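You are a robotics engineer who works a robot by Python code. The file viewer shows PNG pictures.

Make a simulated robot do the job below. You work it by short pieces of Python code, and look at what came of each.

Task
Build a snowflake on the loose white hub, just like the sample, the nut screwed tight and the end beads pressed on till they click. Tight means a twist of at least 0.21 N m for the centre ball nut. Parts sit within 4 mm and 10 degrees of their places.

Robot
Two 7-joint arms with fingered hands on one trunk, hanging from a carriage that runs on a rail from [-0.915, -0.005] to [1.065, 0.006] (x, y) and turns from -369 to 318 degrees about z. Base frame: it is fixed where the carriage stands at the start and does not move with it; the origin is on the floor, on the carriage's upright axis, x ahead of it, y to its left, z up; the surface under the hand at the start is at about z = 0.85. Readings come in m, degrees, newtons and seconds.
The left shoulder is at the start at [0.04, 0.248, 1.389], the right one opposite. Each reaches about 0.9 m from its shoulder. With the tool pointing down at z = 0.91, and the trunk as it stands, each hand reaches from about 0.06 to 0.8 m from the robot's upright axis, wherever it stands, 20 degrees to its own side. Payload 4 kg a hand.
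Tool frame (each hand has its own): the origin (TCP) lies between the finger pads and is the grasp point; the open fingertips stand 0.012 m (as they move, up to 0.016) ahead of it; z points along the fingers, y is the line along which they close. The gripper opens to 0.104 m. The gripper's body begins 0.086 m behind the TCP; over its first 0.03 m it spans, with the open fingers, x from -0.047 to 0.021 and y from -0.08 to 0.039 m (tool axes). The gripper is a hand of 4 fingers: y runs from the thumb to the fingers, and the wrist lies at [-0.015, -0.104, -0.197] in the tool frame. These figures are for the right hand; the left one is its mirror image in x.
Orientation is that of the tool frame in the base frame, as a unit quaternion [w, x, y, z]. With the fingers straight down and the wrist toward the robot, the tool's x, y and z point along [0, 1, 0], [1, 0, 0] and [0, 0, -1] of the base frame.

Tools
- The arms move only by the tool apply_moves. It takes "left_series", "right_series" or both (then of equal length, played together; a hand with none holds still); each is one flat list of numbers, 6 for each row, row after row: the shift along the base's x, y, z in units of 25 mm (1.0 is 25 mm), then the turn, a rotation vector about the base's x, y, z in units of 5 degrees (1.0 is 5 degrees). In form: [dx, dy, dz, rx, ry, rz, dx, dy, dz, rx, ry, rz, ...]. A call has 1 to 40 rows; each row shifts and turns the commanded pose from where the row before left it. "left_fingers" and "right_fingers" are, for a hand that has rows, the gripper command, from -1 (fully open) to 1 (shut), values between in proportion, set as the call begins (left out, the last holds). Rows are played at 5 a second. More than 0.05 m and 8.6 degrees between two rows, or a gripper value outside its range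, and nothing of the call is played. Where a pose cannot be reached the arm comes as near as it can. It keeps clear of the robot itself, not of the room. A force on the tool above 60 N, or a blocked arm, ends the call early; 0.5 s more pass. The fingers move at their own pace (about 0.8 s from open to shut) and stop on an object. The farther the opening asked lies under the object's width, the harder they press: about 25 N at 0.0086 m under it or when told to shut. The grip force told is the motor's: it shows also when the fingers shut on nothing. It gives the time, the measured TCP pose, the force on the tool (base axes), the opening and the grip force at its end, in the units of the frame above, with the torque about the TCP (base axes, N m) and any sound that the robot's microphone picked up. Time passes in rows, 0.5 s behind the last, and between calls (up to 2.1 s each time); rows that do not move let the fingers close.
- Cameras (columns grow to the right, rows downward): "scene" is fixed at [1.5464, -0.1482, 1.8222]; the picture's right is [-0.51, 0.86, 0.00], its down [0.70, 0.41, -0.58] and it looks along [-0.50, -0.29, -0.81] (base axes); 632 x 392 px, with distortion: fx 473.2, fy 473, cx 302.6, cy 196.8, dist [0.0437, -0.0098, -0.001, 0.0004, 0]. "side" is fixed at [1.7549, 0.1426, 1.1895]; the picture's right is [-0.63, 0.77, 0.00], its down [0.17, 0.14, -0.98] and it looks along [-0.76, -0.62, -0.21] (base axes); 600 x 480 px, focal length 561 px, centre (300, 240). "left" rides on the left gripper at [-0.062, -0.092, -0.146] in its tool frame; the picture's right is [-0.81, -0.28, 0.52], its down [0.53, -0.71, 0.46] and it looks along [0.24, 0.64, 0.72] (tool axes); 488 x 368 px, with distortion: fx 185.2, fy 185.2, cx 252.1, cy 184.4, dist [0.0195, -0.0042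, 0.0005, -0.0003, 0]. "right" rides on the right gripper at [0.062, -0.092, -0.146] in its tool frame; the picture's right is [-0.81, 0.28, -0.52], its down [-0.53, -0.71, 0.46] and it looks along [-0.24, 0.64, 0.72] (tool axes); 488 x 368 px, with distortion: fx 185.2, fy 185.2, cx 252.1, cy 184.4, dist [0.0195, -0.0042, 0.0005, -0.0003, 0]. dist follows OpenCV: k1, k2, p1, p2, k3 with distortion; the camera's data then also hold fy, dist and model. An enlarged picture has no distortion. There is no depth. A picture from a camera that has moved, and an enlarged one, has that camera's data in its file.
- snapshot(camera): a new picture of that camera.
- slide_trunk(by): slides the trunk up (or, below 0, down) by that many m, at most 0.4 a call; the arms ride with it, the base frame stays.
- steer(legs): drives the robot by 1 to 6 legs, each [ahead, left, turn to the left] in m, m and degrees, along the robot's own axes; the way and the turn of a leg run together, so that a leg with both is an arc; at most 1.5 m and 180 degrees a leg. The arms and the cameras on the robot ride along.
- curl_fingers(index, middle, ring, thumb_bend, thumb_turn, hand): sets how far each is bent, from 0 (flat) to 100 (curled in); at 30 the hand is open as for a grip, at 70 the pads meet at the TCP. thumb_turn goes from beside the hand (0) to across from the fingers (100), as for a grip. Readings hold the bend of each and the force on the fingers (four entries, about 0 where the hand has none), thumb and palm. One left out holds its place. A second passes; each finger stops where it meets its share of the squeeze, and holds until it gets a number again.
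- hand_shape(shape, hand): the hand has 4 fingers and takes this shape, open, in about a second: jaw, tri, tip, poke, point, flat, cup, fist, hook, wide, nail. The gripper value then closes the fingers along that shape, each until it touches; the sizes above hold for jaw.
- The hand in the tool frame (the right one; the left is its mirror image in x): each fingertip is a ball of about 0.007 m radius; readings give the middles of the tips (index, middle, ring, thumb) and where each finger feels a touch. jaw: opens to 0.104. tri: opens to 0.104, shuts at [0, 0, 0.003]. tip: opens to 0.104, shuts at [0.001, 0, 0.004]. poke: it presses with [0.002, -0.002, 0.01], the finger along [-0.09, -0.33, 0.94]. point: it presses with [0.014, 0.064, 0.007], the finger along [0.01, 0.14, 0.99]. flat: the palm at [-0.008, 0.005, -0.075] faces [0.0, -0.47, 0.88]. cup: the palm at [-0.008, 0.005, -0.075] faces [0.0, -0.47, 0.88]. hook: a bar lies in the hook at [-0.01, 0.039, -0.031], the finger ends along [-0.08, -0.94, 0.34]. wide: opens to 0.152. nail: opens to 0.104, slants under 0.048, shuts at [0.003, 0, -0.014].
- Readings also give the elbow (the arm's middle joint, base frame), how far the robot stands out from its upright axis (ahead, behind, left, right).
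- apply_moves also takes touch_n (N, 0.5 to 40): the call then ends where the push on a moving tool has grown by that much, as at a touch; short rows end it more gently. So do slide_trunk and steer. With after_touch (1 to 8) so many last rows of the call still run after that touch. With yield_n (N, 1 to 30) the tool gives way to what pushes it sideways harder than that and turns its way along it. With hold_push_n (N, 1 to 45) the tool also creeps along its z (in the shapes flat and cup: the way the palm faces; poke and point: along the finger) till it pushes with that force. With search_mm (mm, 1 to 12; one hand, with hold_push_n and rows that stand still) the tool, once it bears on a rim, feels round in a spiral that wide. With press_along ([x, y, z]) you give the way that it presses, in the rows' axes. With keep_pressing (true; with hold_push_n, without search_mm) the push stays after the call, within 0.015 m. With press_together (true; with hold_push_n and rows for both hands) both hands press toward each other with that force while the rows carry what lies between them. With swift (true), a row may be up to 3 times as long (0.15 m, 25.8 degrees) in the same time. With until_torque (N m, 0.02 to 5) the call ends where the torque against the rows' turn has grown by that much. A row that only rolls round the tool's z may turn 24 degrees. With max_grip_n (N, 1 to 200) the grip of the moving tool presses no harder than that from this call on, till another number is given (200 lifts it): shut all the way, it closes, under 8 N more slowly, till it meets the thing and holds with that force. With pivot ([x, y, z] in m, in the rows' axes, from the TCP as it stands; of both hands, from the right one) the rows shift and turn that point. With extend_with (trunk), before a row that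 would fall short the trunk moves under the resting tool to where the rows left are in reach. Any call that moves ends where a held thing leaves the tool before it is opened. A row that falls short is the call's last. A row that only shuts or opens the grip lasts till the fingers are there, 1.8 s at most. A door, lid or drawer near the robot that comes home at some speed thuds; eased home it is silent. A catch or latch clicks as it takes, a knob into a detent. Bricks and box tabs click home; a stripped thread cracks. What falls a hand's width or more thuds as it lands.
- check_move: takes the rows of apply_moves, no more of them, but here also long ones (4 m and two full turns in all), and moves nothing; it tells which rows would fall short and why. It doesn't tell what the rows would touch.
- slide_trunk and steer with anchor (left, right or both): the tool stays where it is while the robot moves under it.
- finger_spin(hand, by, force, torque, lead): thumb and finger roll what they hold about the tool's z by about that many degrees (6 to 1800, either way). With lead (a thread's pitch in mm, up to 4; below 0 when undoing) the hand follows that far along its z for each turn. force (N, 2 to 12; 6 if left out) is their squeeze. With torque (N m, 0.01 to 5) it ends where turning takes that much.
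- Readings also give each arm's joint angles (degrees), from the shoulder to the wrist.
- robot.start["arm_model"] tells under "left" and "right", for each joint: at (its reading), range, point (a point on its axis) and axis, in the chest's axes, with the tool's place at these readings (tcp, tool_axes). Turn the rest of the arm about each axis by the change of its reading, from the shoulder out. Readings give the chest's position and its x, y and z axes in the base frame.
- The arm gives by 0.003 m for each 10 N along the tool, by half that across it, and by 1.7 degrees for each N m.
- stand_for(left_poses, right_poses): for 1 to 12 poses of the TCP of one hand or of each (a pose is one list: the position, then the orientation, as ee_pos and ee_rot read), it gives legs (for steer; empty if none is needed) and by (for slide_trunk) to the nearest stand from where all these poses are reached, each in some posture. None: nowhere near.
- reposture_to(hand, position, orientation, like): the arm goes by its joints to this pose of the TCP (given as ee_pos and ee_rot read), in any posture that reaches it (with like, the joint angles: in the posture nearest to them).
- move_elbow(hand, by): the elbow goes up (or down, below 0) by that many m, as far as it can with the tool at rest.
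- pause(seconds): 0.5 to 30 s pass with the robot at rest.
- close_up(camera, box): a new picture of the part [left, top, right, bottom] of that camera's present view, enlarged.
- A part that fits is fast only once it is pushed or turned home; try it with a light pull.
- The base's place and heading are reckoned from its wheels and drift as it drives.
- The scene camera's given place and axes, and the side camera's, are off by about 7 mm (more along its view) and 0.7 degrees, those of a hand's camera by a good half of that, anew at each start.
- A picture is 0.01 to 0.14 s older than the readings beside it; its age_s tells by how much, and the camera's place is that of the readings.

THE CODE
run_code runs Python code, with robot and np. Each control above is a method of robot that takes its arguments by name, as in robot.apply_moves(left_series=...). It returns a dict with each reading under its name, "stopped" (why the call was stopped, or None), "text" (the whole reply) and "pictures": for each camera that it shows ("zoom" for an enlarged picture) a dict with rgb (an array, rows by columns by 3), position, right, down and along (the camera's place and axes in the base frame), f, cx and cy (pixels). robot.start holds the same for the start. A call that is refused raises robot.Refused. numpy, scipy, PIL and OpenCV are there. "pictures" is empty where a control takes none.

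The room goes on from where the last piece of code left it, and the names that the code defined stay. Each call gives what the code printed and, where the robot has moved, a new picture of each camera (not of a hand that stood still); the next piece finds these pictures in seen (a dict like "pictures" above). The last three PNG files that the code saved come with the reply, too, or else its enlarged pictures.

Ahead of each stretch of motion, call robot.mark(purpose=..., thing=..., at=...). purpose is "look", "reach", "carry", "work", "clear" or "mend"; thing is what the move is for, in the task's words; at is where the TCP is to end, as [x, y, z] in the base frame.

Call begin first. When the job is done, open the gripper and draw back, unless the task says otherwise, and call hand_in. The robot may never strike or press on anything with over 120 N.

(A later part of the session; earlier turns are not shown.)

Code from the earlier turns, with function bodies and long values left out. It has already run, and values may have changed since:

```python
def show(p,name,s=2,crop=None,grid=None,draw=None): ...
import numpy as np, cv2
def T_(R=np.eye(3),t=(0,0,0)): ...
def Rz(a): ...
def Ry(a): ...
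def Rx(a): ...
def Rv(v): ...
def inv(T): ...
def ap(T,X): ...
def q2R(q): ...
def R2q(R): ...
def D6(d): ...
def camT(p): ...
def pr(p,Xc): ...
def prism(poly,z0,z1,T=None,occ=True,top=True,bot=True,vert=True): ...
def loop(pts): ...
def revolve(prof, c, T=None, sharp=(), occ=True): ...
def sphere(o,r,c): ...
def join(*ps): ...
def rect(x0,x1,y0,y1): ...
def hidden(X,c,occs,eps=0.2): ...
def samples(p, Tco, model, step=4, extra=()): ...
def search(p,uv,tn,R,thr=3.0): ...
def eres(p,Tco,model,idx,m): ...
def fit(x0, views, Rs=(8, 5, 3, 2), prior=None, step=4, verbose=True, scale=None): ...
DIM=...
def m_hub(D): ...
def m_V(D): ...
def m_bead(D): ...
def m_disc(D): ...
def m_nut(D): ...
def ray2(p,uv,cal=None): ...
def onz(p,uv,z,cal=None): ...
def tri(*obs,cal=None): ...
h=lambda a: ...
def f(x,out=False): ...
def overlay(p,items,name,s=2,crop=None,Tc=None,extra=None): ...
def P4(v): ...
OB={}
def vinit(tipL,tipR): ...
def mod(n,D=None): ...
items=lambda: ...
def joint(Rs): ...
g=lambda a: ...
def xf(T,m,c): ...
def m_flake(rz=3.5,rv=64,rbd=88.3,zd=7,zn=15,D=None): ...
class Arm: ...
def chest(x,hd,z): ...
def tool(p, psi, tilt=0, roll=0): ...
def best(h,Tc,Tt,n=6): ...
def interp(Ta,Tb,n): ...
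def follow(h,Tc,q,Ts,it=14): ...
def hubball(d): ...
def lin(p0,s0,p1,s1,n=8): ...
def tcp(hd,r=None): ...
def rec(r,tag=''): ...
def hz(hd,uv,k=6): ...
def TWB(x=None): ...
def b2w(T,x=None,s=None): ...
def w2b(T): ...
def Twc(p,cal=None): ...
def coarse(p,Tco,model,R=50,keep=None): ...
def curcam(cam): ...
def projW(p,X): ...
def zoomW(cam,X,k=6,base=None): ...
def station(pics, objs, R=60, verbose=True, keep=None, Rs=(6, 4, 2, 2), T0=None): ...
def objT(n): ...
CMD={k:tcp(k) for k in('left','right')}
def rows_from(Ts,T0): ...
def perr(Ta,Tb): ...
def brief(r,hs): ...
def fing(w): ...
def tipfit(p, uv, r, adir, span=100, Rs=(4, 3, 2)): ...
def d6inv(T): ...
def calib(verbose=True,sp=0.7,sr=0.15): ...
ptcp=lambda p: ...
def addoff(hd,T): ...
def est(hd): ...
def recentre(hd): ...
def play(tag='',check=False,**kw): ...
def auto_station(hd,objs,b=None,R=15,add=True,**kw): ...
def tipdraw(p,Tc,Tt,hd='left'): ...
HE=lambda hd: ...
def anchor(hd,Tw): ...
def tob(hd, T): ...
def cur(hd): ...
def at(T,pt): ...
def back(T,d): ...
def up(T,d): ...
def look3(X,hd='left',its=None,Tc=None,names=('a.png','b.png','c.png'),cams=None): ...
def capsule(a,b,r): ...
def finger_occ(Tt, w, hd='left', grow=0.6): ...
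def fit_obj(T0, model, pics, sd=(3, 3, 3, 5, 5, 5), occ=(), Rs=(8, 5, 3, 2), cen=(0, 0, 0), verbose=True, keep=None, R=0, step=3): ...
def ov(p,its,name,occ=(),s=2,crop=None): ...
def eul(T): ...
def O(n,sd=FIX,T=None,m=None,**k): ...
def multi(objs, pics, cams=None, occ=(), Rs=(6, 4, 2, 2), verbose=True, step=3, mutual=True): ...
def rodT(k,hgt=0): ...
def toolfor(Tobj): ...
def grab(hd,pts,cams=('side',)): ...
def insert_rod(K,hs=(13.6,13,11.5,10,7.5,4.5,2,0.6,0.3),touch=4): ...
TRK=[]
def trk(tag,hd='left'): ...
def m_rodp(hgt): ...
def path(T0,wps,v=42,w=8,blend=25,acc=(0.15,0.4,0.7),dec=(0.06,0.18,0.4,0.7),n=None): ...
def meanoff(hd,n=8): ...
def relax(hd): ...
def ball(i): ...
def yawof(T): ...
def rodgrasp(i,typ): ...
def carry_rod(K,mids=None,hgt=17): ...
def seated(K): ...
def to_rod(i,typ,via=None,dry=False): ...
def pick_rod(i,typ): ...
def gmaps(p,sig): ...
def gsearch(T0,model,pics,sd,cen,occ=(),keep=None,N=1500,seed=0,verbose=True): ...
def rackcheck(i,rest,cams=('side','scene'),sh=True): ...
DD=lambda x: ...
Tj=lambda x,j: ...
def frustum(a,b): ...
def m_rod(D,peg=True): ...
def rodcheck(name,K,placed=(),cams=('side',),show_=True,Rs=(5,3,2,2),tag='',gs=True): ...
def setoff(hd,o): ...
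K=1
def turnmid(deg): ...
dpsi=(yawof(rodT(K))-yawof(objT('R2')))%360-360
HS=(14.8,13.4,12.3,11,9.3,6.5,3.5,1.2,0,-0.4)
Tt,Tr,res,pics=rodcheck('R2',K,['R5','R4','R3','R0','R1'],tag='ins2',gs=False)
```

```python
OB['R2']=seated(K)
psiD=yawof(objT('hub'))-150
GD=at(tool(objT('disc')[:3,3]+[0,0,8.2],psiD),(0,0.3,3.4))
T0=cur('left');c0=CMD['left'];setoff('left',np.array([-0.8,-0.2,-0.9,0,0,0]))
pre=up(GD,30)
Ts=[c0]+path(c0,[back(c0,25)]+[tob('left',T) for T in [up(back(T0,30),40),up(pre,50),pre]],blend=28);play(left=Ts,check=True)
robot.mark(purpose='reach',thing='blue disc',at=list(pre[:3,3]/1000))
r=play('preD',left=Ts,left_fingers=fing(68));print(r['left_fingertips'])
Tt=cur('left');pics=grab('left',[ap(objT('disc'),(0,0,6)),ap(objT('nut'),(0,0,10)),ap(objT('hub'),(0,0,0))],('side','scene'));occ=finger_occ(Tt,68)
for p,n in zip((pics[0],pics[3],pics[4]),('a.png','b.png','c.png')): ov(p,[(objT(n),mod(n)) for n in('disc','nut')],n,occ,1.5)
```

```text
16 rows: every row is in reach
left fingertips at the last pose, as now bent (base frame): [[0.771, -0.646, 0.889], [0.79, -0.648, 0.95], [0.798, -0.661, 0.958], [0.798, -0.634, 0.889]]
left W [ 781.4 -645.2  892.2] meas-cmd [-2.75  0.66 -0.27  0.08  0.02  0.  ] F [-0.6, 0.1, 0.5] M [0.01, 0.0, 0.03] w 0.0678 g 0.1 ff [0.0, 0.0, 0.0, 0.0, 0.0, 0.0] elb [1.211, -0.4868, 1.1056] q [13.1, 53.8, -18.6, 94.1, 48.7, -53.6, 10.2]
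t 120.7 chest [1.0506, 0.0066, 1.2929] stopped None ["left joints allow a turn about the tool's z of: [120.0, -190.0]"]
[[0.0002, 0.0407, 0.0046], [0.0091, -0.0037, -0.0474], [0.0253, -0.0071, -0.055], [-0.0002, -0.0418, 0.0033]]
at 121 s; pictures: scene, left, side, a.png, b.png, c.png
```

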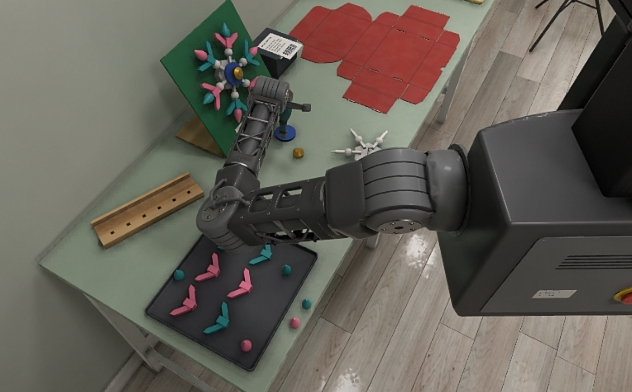

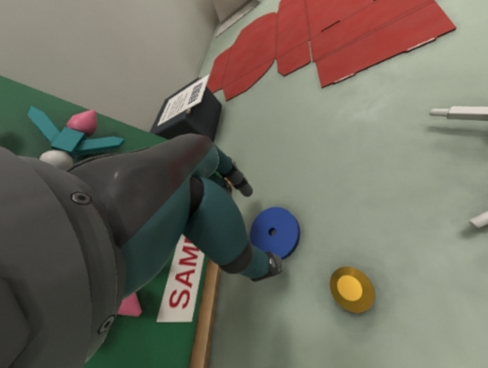

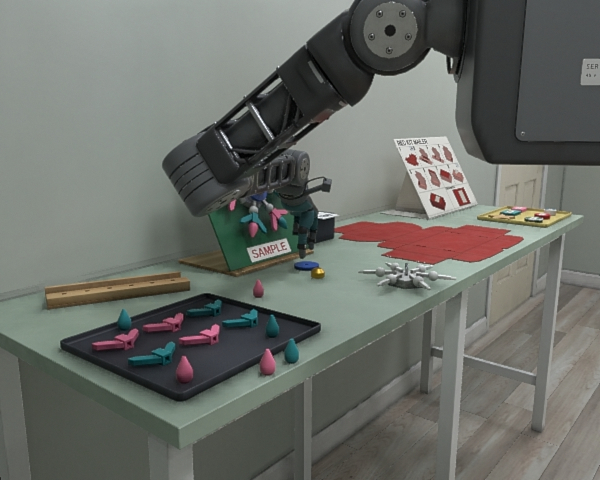

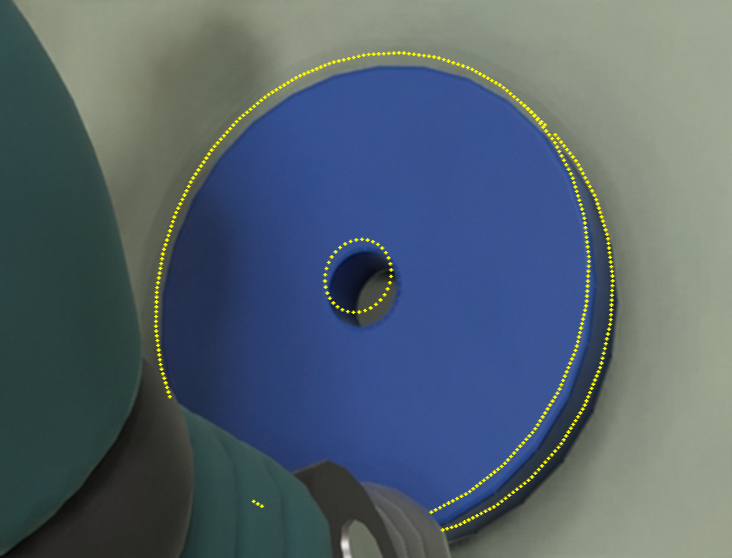

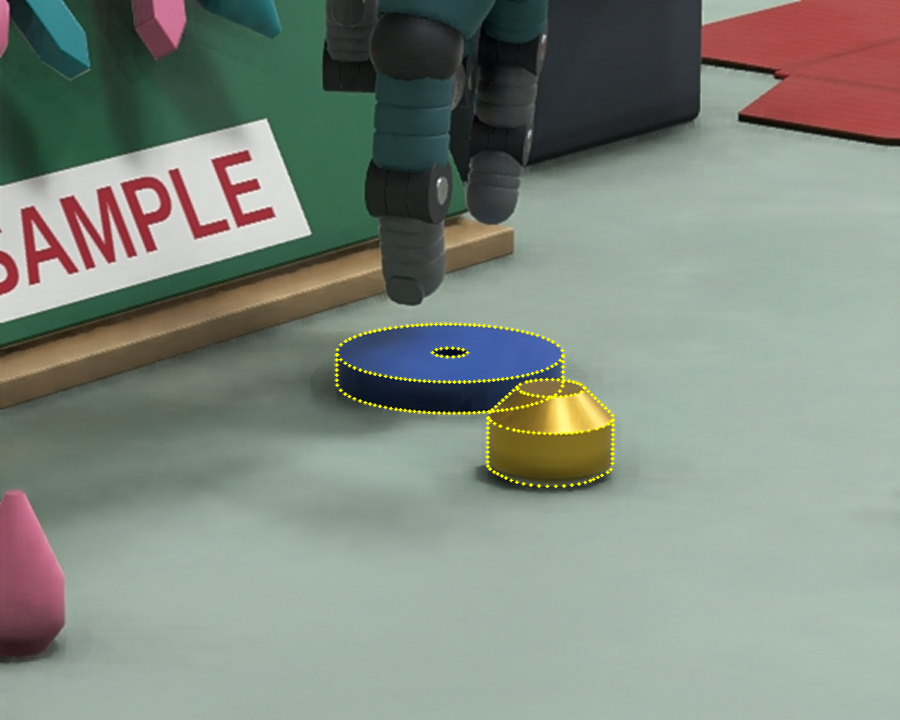

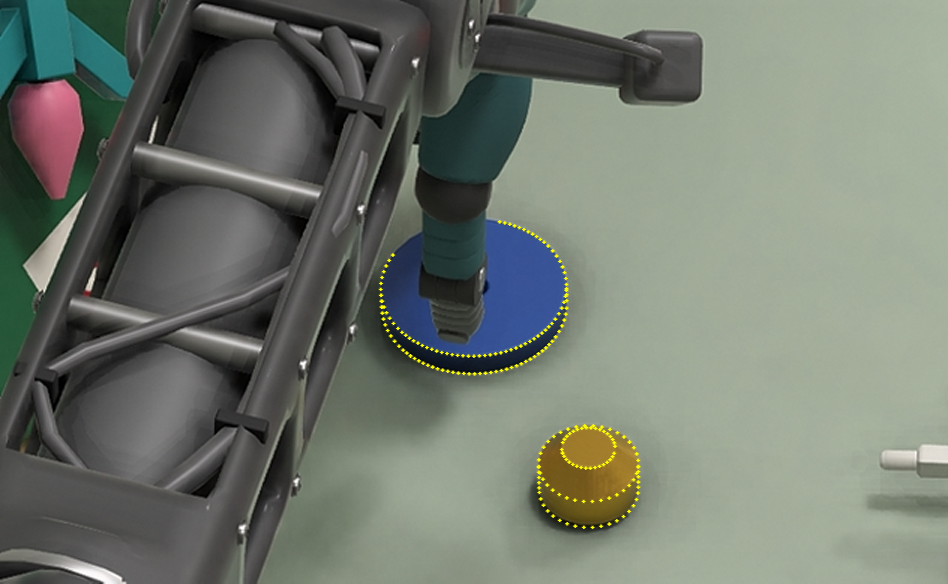

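```python
res=multi([O('disc'),O('nut')],pics,{'left':(Tt@HE('left'),(1.5,1.5,1.5,.2,.2,.2))},occ,(14,9,4,2,2))
Tt=res['left']@inv(HE('left'));print(perr(Tt,cur('left')));anchor('left',Tt);trk('preD')
setoff('left',0.65*TRK[-1][2]+0.35*np.array([-0.8,-0.2,-0.9,0,0,0]))
robot.mark(purpose='reach',thing='blue disc',at=list(GD[:3,3]/1000))
r=play('downD',left=[tob('left',up(GD,z)) for z in(26,20,14,9,5,2.5,1,0,-0.7,-1.3)],touch_n=2.5)
```

```text
le:disc 375/0.33 le:nut 0/0.00 le:nut 466/0.21 si:disc 151/0.16 si:nut 109/0.26 sc:disc 125/0.25 sc:nut 88/0.33
   left d [-0.36 -1.13 -0.18  0.13 -0.05 -0.08] sd [0.32 0.35 0.16 0.09 0.08 0.12]
[-1.2642 -0.074   1.0157 -0.0232  0.1605  0.0105]
true-cmd preD [-2.06 -0.27  0.12 -0.02  0.16  0.01]
left W [ 783.8 -645.5  861.5] meas-cmd [-1.18  0.26  1.01 -0.13  0.25  0.01] F [0.1, 1.3, 2.1] M [-0.04, 0.09, 0.01] w 0.0677 g 0.0 ff [1.9, 0.0, 0.0, 0.1, 0.1, 0.1] elb [1.2098, -0.4766, 1.0917] q [12.1, 51.8, -19.8, 90.9, 47.4, -50.0, 8.8]
t 123.1 chest [1.0506, 0.0065, 1.2929] stopped None ["left joints allow a turn about the tool's z of: [110.0, -170.0]"]
at 123 s; pictures: scene, left, side
```

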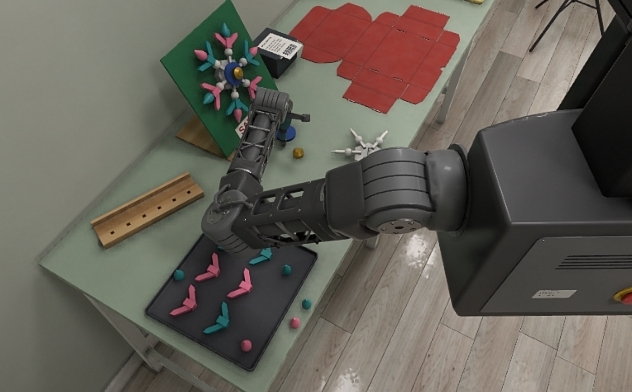

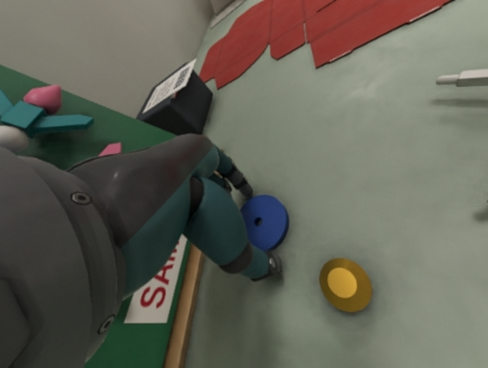

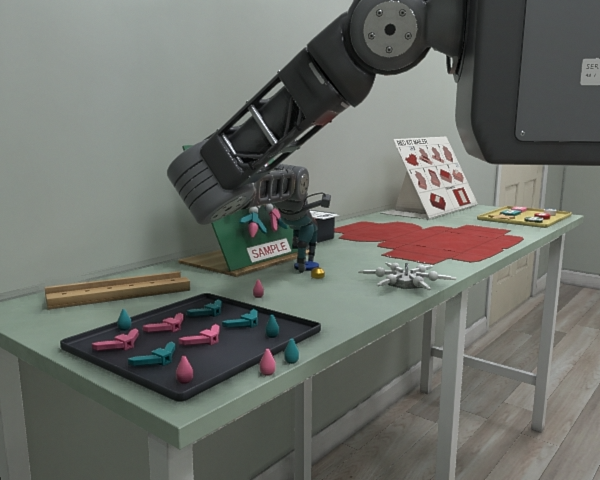

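```python
p0=zoomW('side',ap(objT('disc'),(0,0,6)))
r=play('closeD',left=[CMD['left']],left_fingers=1,max_grip_n=12);print(r['left_fingertips'])
p1=zoomW('side',ap(objT('disc'),(0,0,6)));p2=zoomW('left',ap(objT('disc'),(0,0,6)),4)
show(p0,'a.png',3,(170,120,430,320));show(p1,'b.png',3,(170,120,430,320));show(p2,'c.png',1.5);
```

```text
left W [ 783.8 -645.9  861.7] meas-cmd [-1.18 -0.14  1.21 -0.13  0.25  0.01] F [-0.6, 0.8, 3.0] M [0.0, 0.06, 0.02] w 0.0584 g 0.0 ff [1.8, 0.0, 0.0, 0.1, 1.1, 0.1] elb [1.2105, -0.4772, 1.098] q [12.2, 51.8, -19.8, 90.9, 47.4, -50.1, 8.8]
t 123.8 chest [1.0504, 0.0064, 1.2929] stopped None ["left joints allow a turn about the tool's z of: [110.0, -170.0]"]
[[0.0009, 0.0366, 0.0046], [0.0091, -0.0037, -0.0474], [0.0253, -0.0071, -0.055], [0.0001, -0.0351, 0.0035]]
at 124 s; pictures: scene, left, side, a.png, b.png, c.png
```

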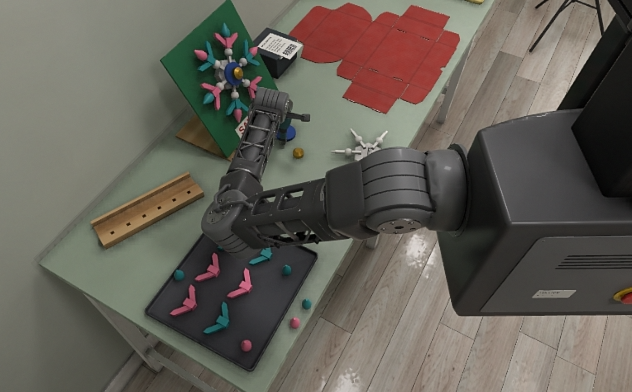

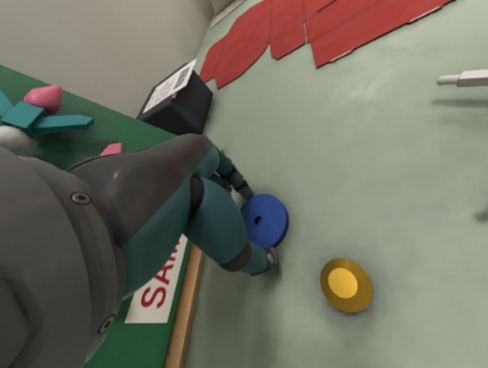

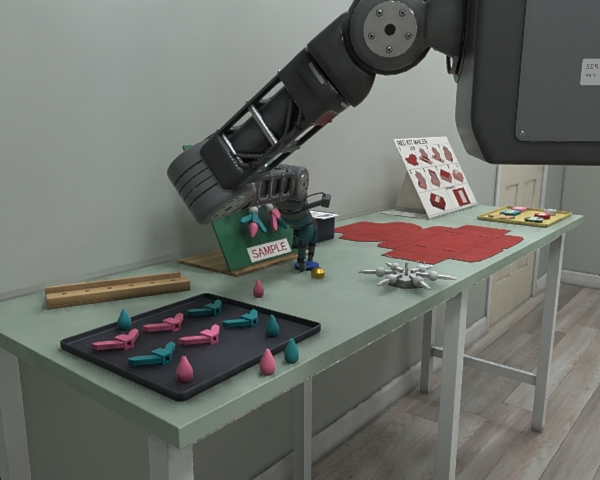

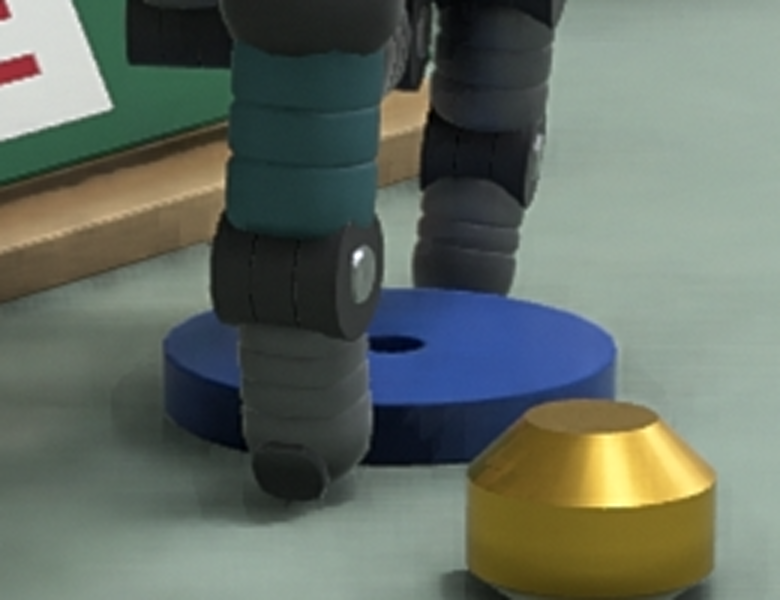

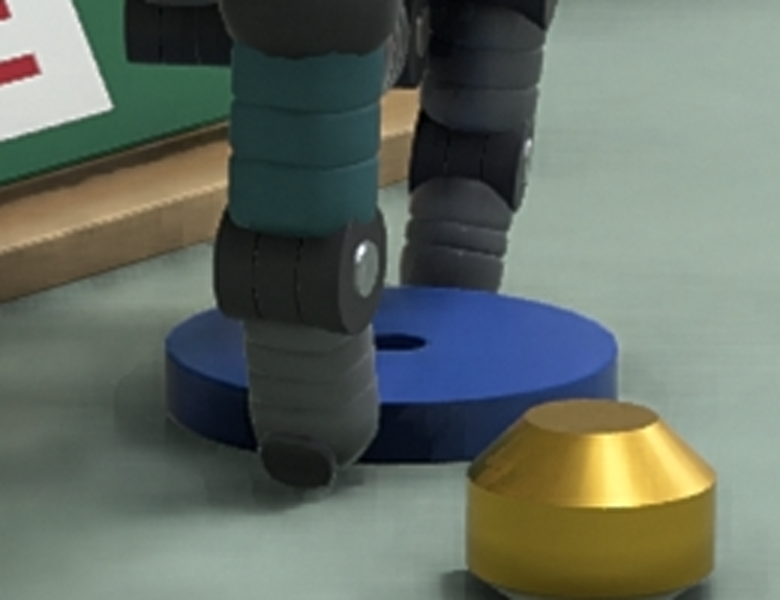

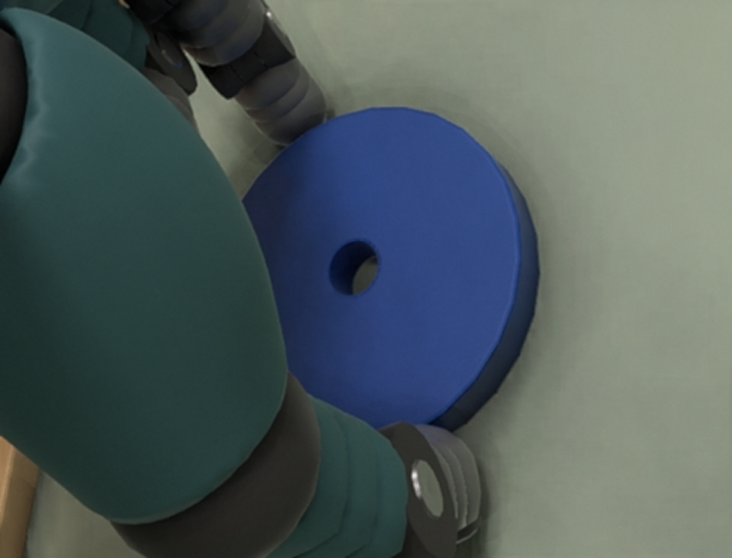

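```python
r=rec(robot.pause(seconds=0.7));brief(r,['left']);print(r['left_fingertips'],r['left_bend'])
p1=zoomW('side',ap(objT('disc'),(0,0,6)));show(p1,'b.png',3,(170,120,430,320));
```

```text
left W [ 784.  -646.1  861.8] meas-cmd [-0.98 -0.34  1.31 -0.13  0.25  0.01] F [0.5, -0.4, 3.3] M [0.05, -0.01, 0.01] w 0.0526 g 11.9 ff [10.1, 0.0, 0.0, 0.0, 10.2, 0.0] elb [1.2106, -0.4782, 1.0979] q [12.2, 51.8, -19.8, 90.9, 47.4, -50.2, 8.8]
t 124.5 chest [1.0505, 0.0063, 1.2929] stopped None []
[[0.0005, 0.0325, 0.0038], [0.0088, -0.0043, -0.0499], [0.0252, -0.007, -0.0579], [-0.0005, -0.0332, 0.0032]] [49.0, 95.0, 97.0, 50.0, 100.0]
at 125 s; pictures: scene, left, side, b.png
```

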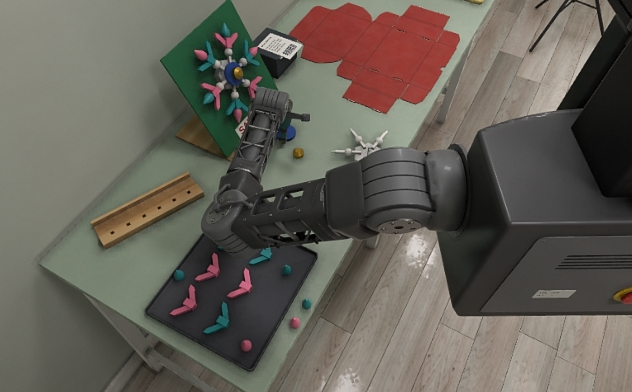

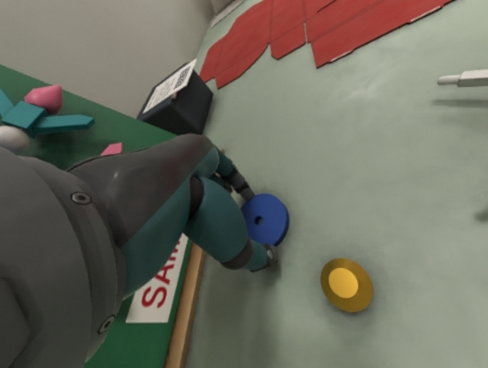

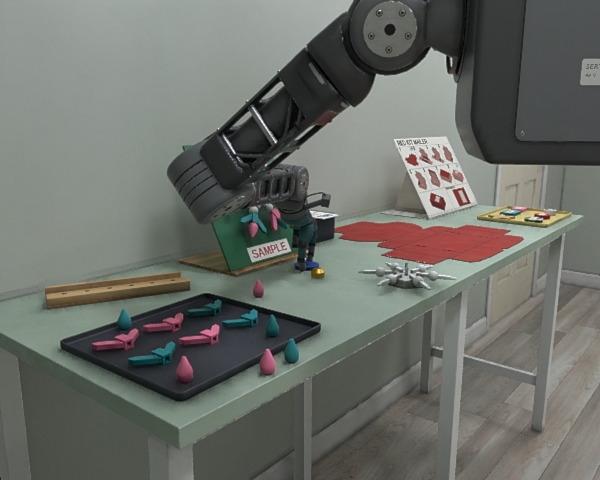

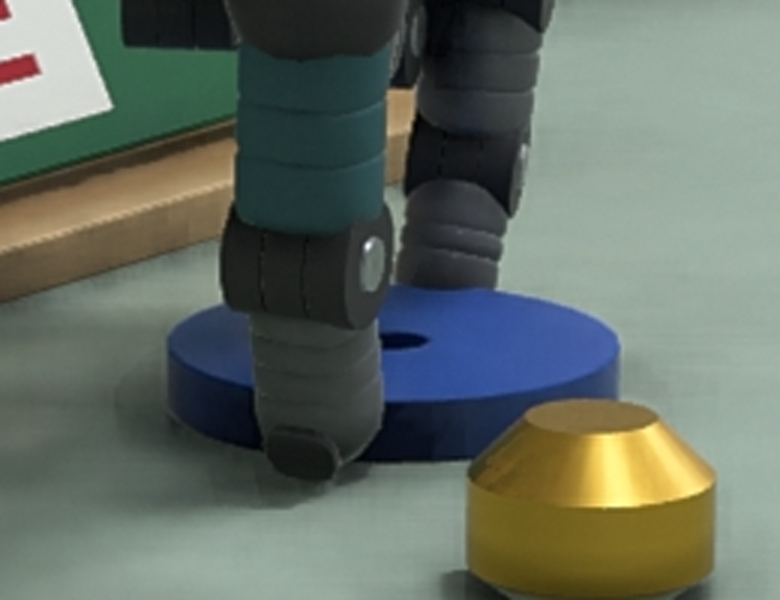

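```python
robot.mark(purpose='carry',thing='blue disc',at=list(up(GD,14)[:3,3]/1000))
r=play('liftD',left=[up(CMD['left'],d) for d in(2,6,11,15)])
def disccheck(Td,others,cams=('side','scene'),tag=''):
    Tt=cur('left');pics=[];b=curcam('left');addoff('left',ptcp(b));b['Twc']=Tt@HE('left')
    pics=[zoomW('left',ap(Td,(0,0,6)),5,b)]+[zoomW('left',X,6,b) for X in others[1]]+[zoomW(c,ap(Td,(0,0,0))) for c in cams];occ=finger_occ(Tt,57)
    objs=[O('disc',(2,2,2,3,3,.01),Td)]+others[0]
    res=multi(objs,pics,{'left':(Tt@HE('left'),(1.5,1.5,1.5,.2,.2,.2))},occ,(12,8,4,2,2))
    Tt=res['left']@inv(HE('left'));anchor('left',Tt);trk(tag);print('disc',eul(res['disc']),'inhand',eul(inv(Tt)@res['disc']))
    for p,n in zip([pics[0]]+pics[-len(cams):],('a.png','b.png','c.png')): ov(p,[(res[o['n']],o['m']) for o in objs],n,occ,1.5)
    return Tt,res,pics
Tt,res,pics=disccheck(up(objT('disc'),13),([O('nut')],[ap(objT('nut'),(0,0,10))]),tag='liftD')
```

```text
left W [ 784.9 -646.3  875.1] meas-cmd [-0.08 -0.44 -0.39 -0.03  0.19 -0.05] F [-0.2, 0.1, -0.2] M [-0.02, -0.02, 0.02] w 0.0508 g 12.5 ff [11.3, 0.1, 0.0, 0.0, 11.0, 0.0] elb [1.2144, -0.4805, 1.102] q [12.4, 52.8, -19.2, 92.4, 48.0, -51.6, 9.4]
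t 125.8 chest [1.0506, 0.0067, 1.2929] stopped None ["left joints allow a turn about the tool's z of: [110.0, -180.0]"]
le:disc 262/0.40 le:nut 0/0.00 le:nut 527/0.25 si:disc 121/0.16 si:nut 109/0.32 sc:disc 92/0.45 sc:nut 91/0.32
   disc d [-0.43 -0.21  0.04 -0.45  0.73 -0.  ] sd [0.15 0.12 0.11 0.25 0.23 0.01]
   left d [-0.13  0.99  0.19  0.04  0.03 -0.14] sd [0.31 0.31 0.19 0.11 0.1  0.11]
true-cmd liftD [-0.97 -0.47 -0.81  0.08  0.2   0.07]
disc [ 782.61 -646.42  863.03    0.02    0.72   -0.45] inhand [ -0.46   1.32  11.68 -64.53  -0.63 179.46]
at 126 s; pictures: scene, left, side, a.png, b.png, c.png
```

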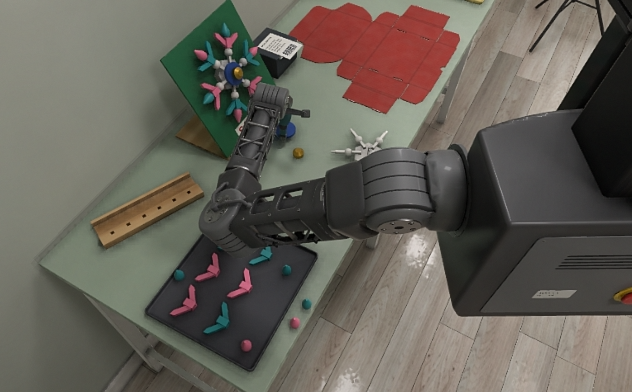

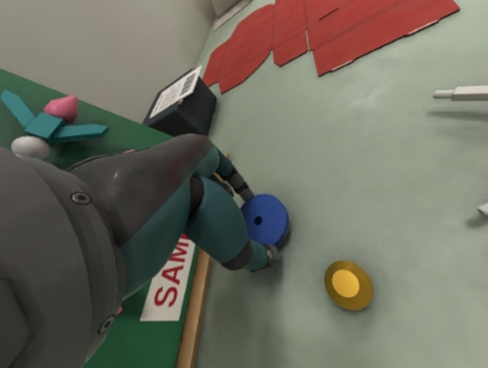

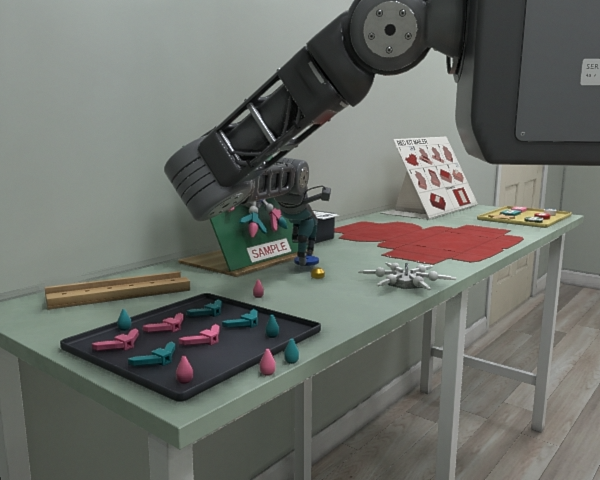

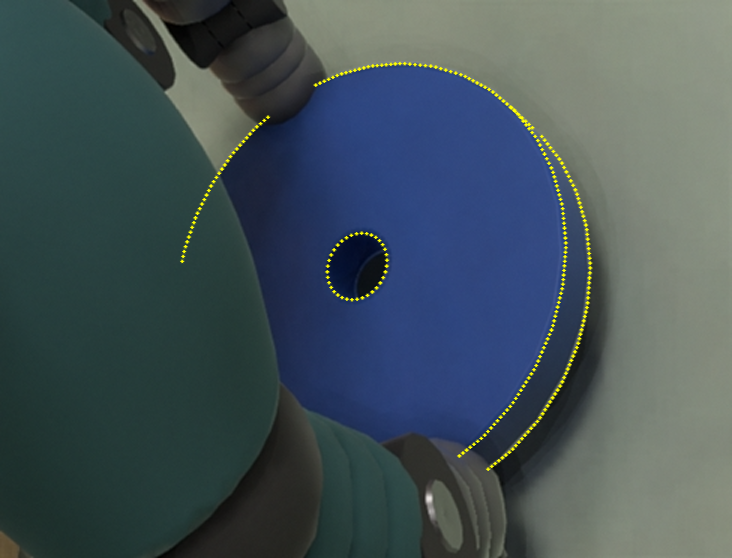

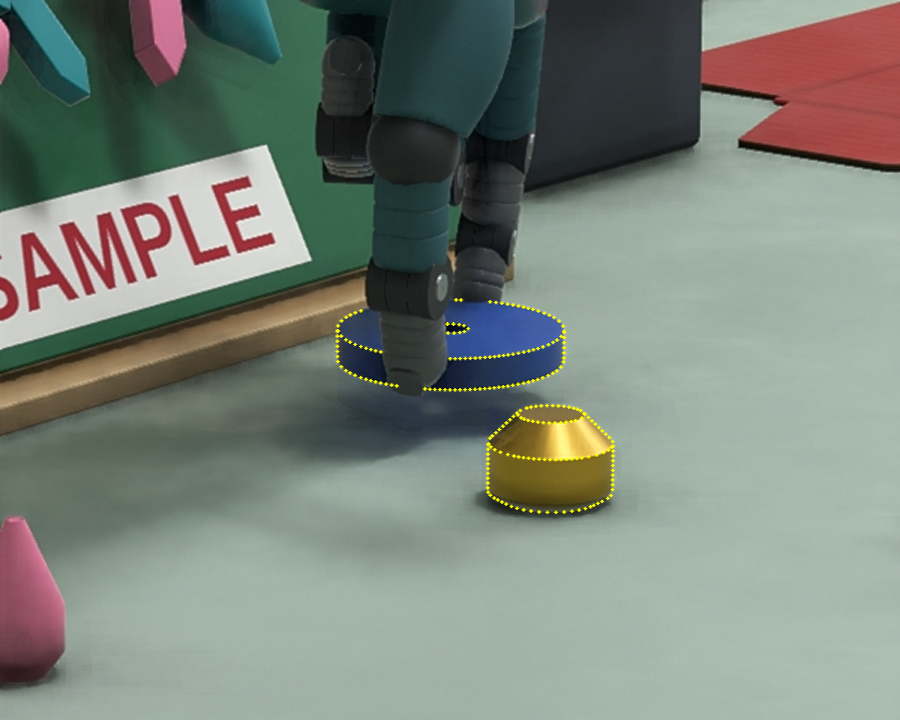

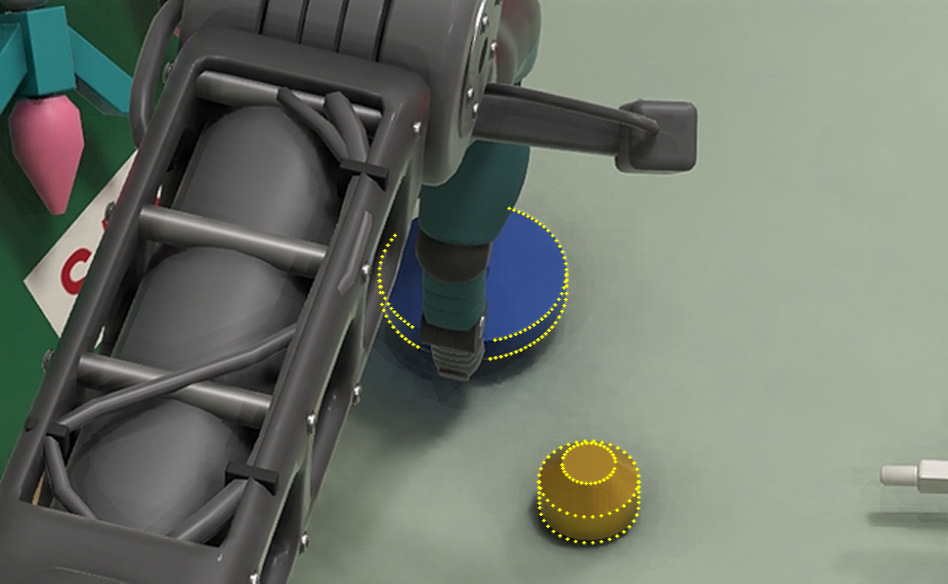

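```python
RK={'R3':0,'R2':1,'R1':2,'R0':3,'R5':4,'R4':5}
def rodobjs(sd=(.7,.7,.4,1,1,3)): return [O(n,sd,m=m_rod(DIM,False)) for n in RK]
ph=[zoomW('side',objT('hub')[:3,3])]
r0=multi([O('hub',(.7,.7,.05,.02,.02,.7))]+rodobjs(),ph,verbose=False)
for n in ['hub']+list(RK): OB[n]=r0[n]
for n,k in RK.items(): print(n,eul(inv(rodT(k))@OB[n]))
INH=inv(Tt)@res['disc']
def discT(z): return T_(Rz(0),objT('hub')[:3,3]+[0,0,z])
Th=toolfor(discT(31.5));relax('left')
robot.mark(purpose='carry',thing='blue disc',at=list(Th[:3,3]/1000))
r=play('carryD',left=path(CMD['left'],[tob('left',T) for T in (T_(t=(-3,25,55))@Tt,up(Th,22),Th)],v=34,blend=25))
H=objT('hub')
Tt,res,pics=disccheck(cur('left')@INH,([O('hub',(.5,.5,.05,.02,.02,.5))]+rodobjs((.4,.4,.3,1,1,1.5)),[ap(H@T_(Rz(a)),(50,0,0)) for a in (60,150)]),cams=('side',),tag='carryD')
print(eul(inv(res['hub'])@res['disc']))
```

```text
R3 [ 0.28  0.29  0.68 -0.1   3.16 -0.56]
R2 [ 0.1  -0.22  0.68 -0.04  3.1   0.53]
R1 [ 0.38 -0.52  0.81  0.63  3.19  1.62]
R0 [-0.25 -0.63  0.8   0.13  2.99  0.69]
R5 [ 0.37  0.19  0.62 -0.13  2.99  0.12]
R4 [ 0.42 -0.01  0.72 -0.8   3.3  -0.91]
left W [ 749.  -410.   912.1] meas-cmd [-0.49 -0.75  0.17  0.41  0.18  0.33] F [-0.7, 0.0, -0.2] M [0.0, 0.0, -0.01] w 0.0507 g 11.9 ff [11.2, 0.0, 0.1, 0.0, 10.6, 0.0] elb [1.1896, -0.4379, 1.0485] q [9.7, 41.5, -30.8, 122.8, 19.8, -75.2, 39.1]
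t 128.7 chest [1.0506, 0.0066, 1.2929] stopped None ["left joints allow a turn about the tool's z of: [220.0, -80.0]"]
le:disc 263/0.34 le:hub 115/0.16 le:R3 0/0.00 le:R2 148/0.36 le:R1 112/0.39 le:R0 64/0.19 le:R5 51/0.23 le:R4 0/0.00 le:disc 85/0.49 le:hub 133/0.26 le:R3 29/0.22 le:R2 462/0.38 le:R1 0/0.00 le:disc 166/0.54 le:hub 89/0.14 le:R1 304/0.29 le:R0 204/0.14 le:R5 0/0.00 si:disc 129/0.31 si:hub 159/0.41 si:R3 179/0.42 si:R2 172/0.29 si:R1 227/0.15 si:R0 139/0.22 si:R5 130/0.20 si:R4 215/0.17
   disc d [ 0.11  0.21  0.18  0.42  0.04 -0.  ] sd [0.18 0.13 0.11 0.2  0.2  0.01]
   hub d [ 0.04  0.07  0.   -0.    0.   -0.08] sd [0.13 0.1  0.05 0.02 0.02 0.12]
   R3 d [-0.17  0.04  0.04 -0.18  0.1  -0.23] sd [0.19 0.16 0.12 0.91 0.25 0.36]
   R2 d [ 0.19 -0.11  0.1   0.52  0.07  0.08] sd [0.15 0.1  0.1  0.32 0.18 0.08]
   R1 d [-0.17 -0.15  0.04 -0.16 -0.25 -0.79] sd [0.08 0.18 0.08 0.49 0.16 0.15]
   R0 d [ 0.28  0.09 -0.01  0.45 -0.02 -0.1 ] sd [0.18 0.14 0.11 0.57 0.2  0.17]
   R5 d [ 0.07 -0.08 -0.02  0.08  0.09 -0.11] sd [0.25 0.13 0.11 0.8  0.21 0.24]
   R4 d [-0.05 -0.02  0.02 -0.1   0.03 -0.07] sd [0.14 0.37 0.12 0.79 0.34 1.11]
   left d [ 0.35 -0.12 -0.7  -0.02 -0.1  -0.04] sd [0.44 0.48 0.25 0.12 0.11 0.09]
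true-cmd carryD [-1.28  0.18 -0.32 -0.07  0.1   0.2 ]
disc [ 746.72 -409.29  899.61    0.      0.04    0.42] inhand [ -0.4    1.54  12.01 -64.44  -0.65 179.94]
[ 0.03  0.17 31.68  4.65  0.03  0.44]
at 129 s; pictures: scene, left, side, a.png, b.png
```

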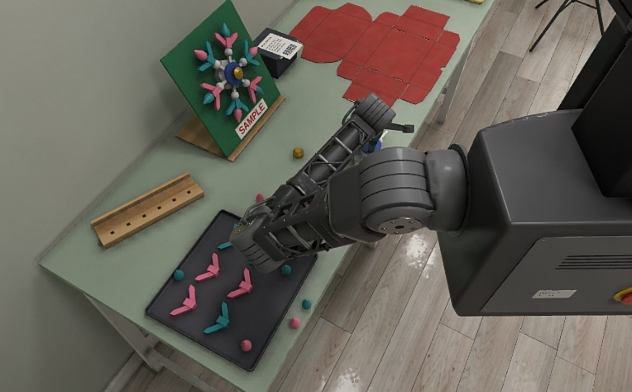

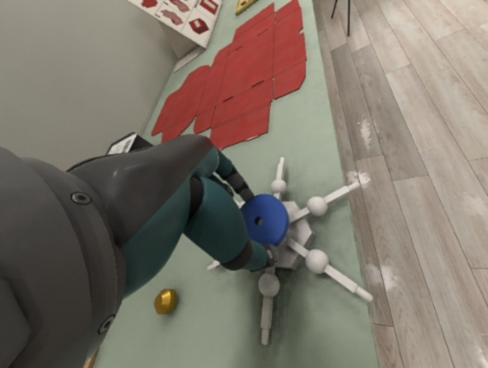

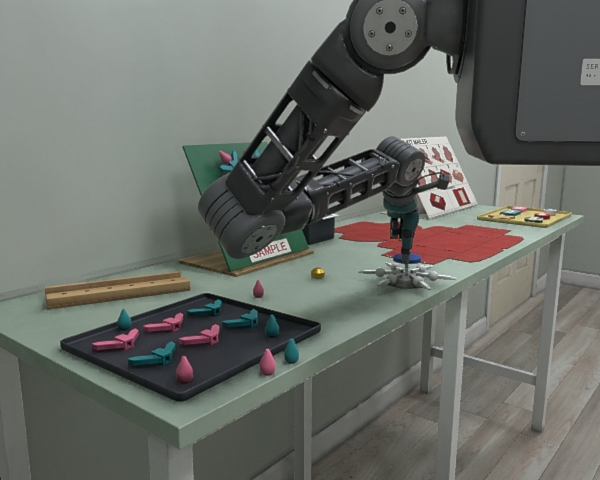

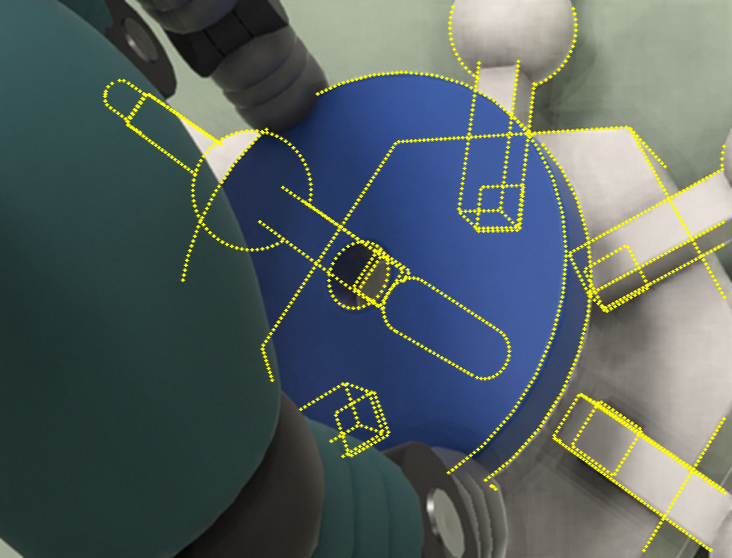

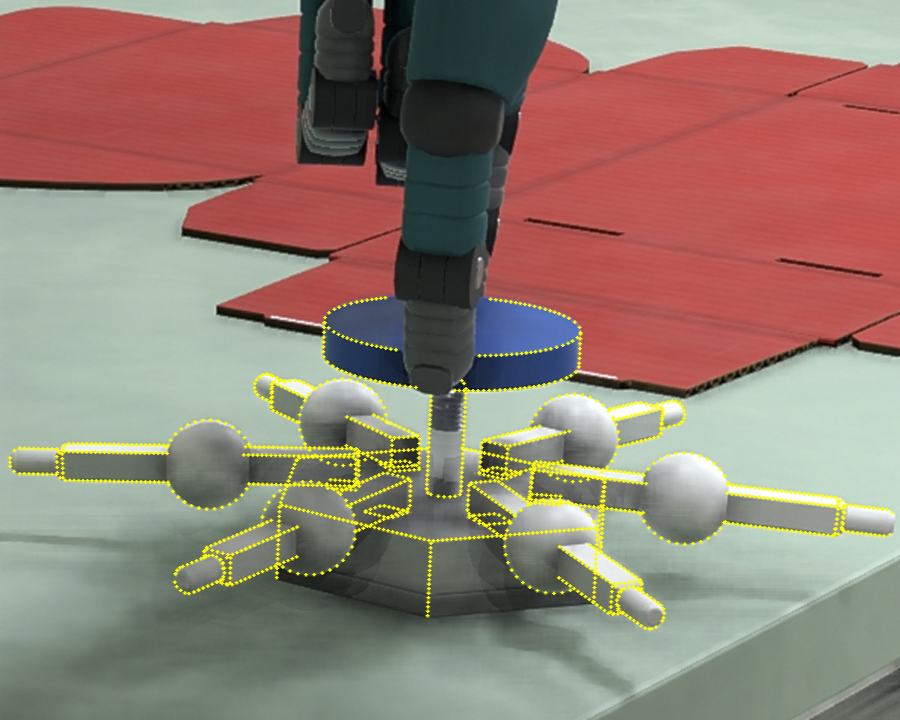

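```python
for n in ['hub']+list(RK): OB[n]=res[n]
INH=inv(Tt)@res['disc']
Ts=[tob('left',toolfor(discT(z))) for z in(29,27,25.3,23.5,21,17,13,10,8.3,7.3,6.8)]
robot.mark(purpose='carry',thing='blue disc',at=list(Ts[-1][:3,3]/1000))
r=play('insD',left=Ts,touch_n=3)
Tt,res,pics=disccheck(cur('left')@INH,([O('hub',(.5,.5,.05,.02,.02,.5))]+rodobjs((.4,.4,.3,1,1,1.5)),[ap(H@T_(Rz(a)),(50,0,0)) for a in (60,150)]),cams=('side',),tag='insD')
print(eul(inv(res['hub'])@res['disc']))
```

```text
left W [ 748.  -409.9  887.5] meas-cmd [-1.33 -0.53  0.37  0.16  0.23  0.17] F [-0.9, 1.0, -0.2] M [0.03, 0.0, 0.01] w 0.0506 g 11.8 ff [11.4, 0.1, 0.0, 0.0, 11.1, 0.1] elb [1.1965, -0.4291, 1.0438] q [8.0, 41.0, -32.0, 120.5, 16.8, -71.7, 39.3]
t 131.1 chest [1.0505, 0.0066, 1.2929] stopped None ["left joints allow a turn about the tool's z of: [220.0, -90.0]"]
le:disc 240/0.42 le:hub 187/0.26 le:R3 0/0.00 le:R2 137/0.21 le:R1 122/0.27 le:R0 52/0.16 le:R5 34/0.38 le:R4 0/0.00 le:disc 92/0.47 le:hub 105/0.52 le:R3 6/0.57 le:R2 410/0.39 le:R1 0/0.00 le:disc 120/0.41 le:hub 102/0.28 le:R1 272/0.29 le:R0 233/0.22 le:R5 0/0.00 si:disc 116/0.22 si:hub 84/0.36 si:R3 155/0.61 si:R2 152/0.33 si:R1 193/0.20 si:R0 82/0.36 si:R5 71/0.24 si:R4 186/0.26
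   disc d [ 0.36 -0.41  0.53 -0.31  0.47 -0.  ] sd [0.18 0.12 0.11 0.21 0.19 0.01]
   hub d [ 0.14 -0.24 -0.01 -0.   -0.    0.06] sd [0.15 0.11 0.05 0.02 0.02 0.12]
   R3 d [-0.2  -0.33  0.71 -0.15 -2.67 -0.52] sd [0.31 0.21 0.15 0.92 0.32 0.46]
   R2 d [-0.54  0.03  0.67 -1.16 -2.91  0.08] sd [0.17 0.11 0.11 0.29 0.2  0.09]
   R1 d [-0.43  0.21  0.49 -0.22 -1.91  0.26] sd [0.09 0.2  0.09 0.46 0.2  0.19]
   R0 d [-0.23  0.35  0.21  0.51 -1.12  0.19] sd [0.2  0.16 0.17 0.58 0.36 0.23]
   R5 d [ 0.13  0.22  0.22 -0.09 -1.18  0.46] sd [0.32 0.15 0.18 0.9  0.39 0.41]
   R4 d [ 0.22 -0.21  0.48  0.16 -1.77 -0.89] sd [0.19 0.37 0.13 0.83 0.4  1.24]
   left d [-0.55  0.56 -0.04  0.14 -0.07 -0.14] sd [0.38 0.38 0.24 0.11 0.11 0.09]
true-cmd insD [-1.13 -0.44 -0.06 -0.08  0.3   0.26]
disc [ 746.99 -409.9   875.27   -0.      0.47   -0.31] inhand [ -0.47   1.26  11.75 -64.38  -0.93 179.64]
[ 0.22 -0.17  7.34  4.59  0.46 -0.28]
at 131 s; pictures: scene, left, side, a.png, b.png
```

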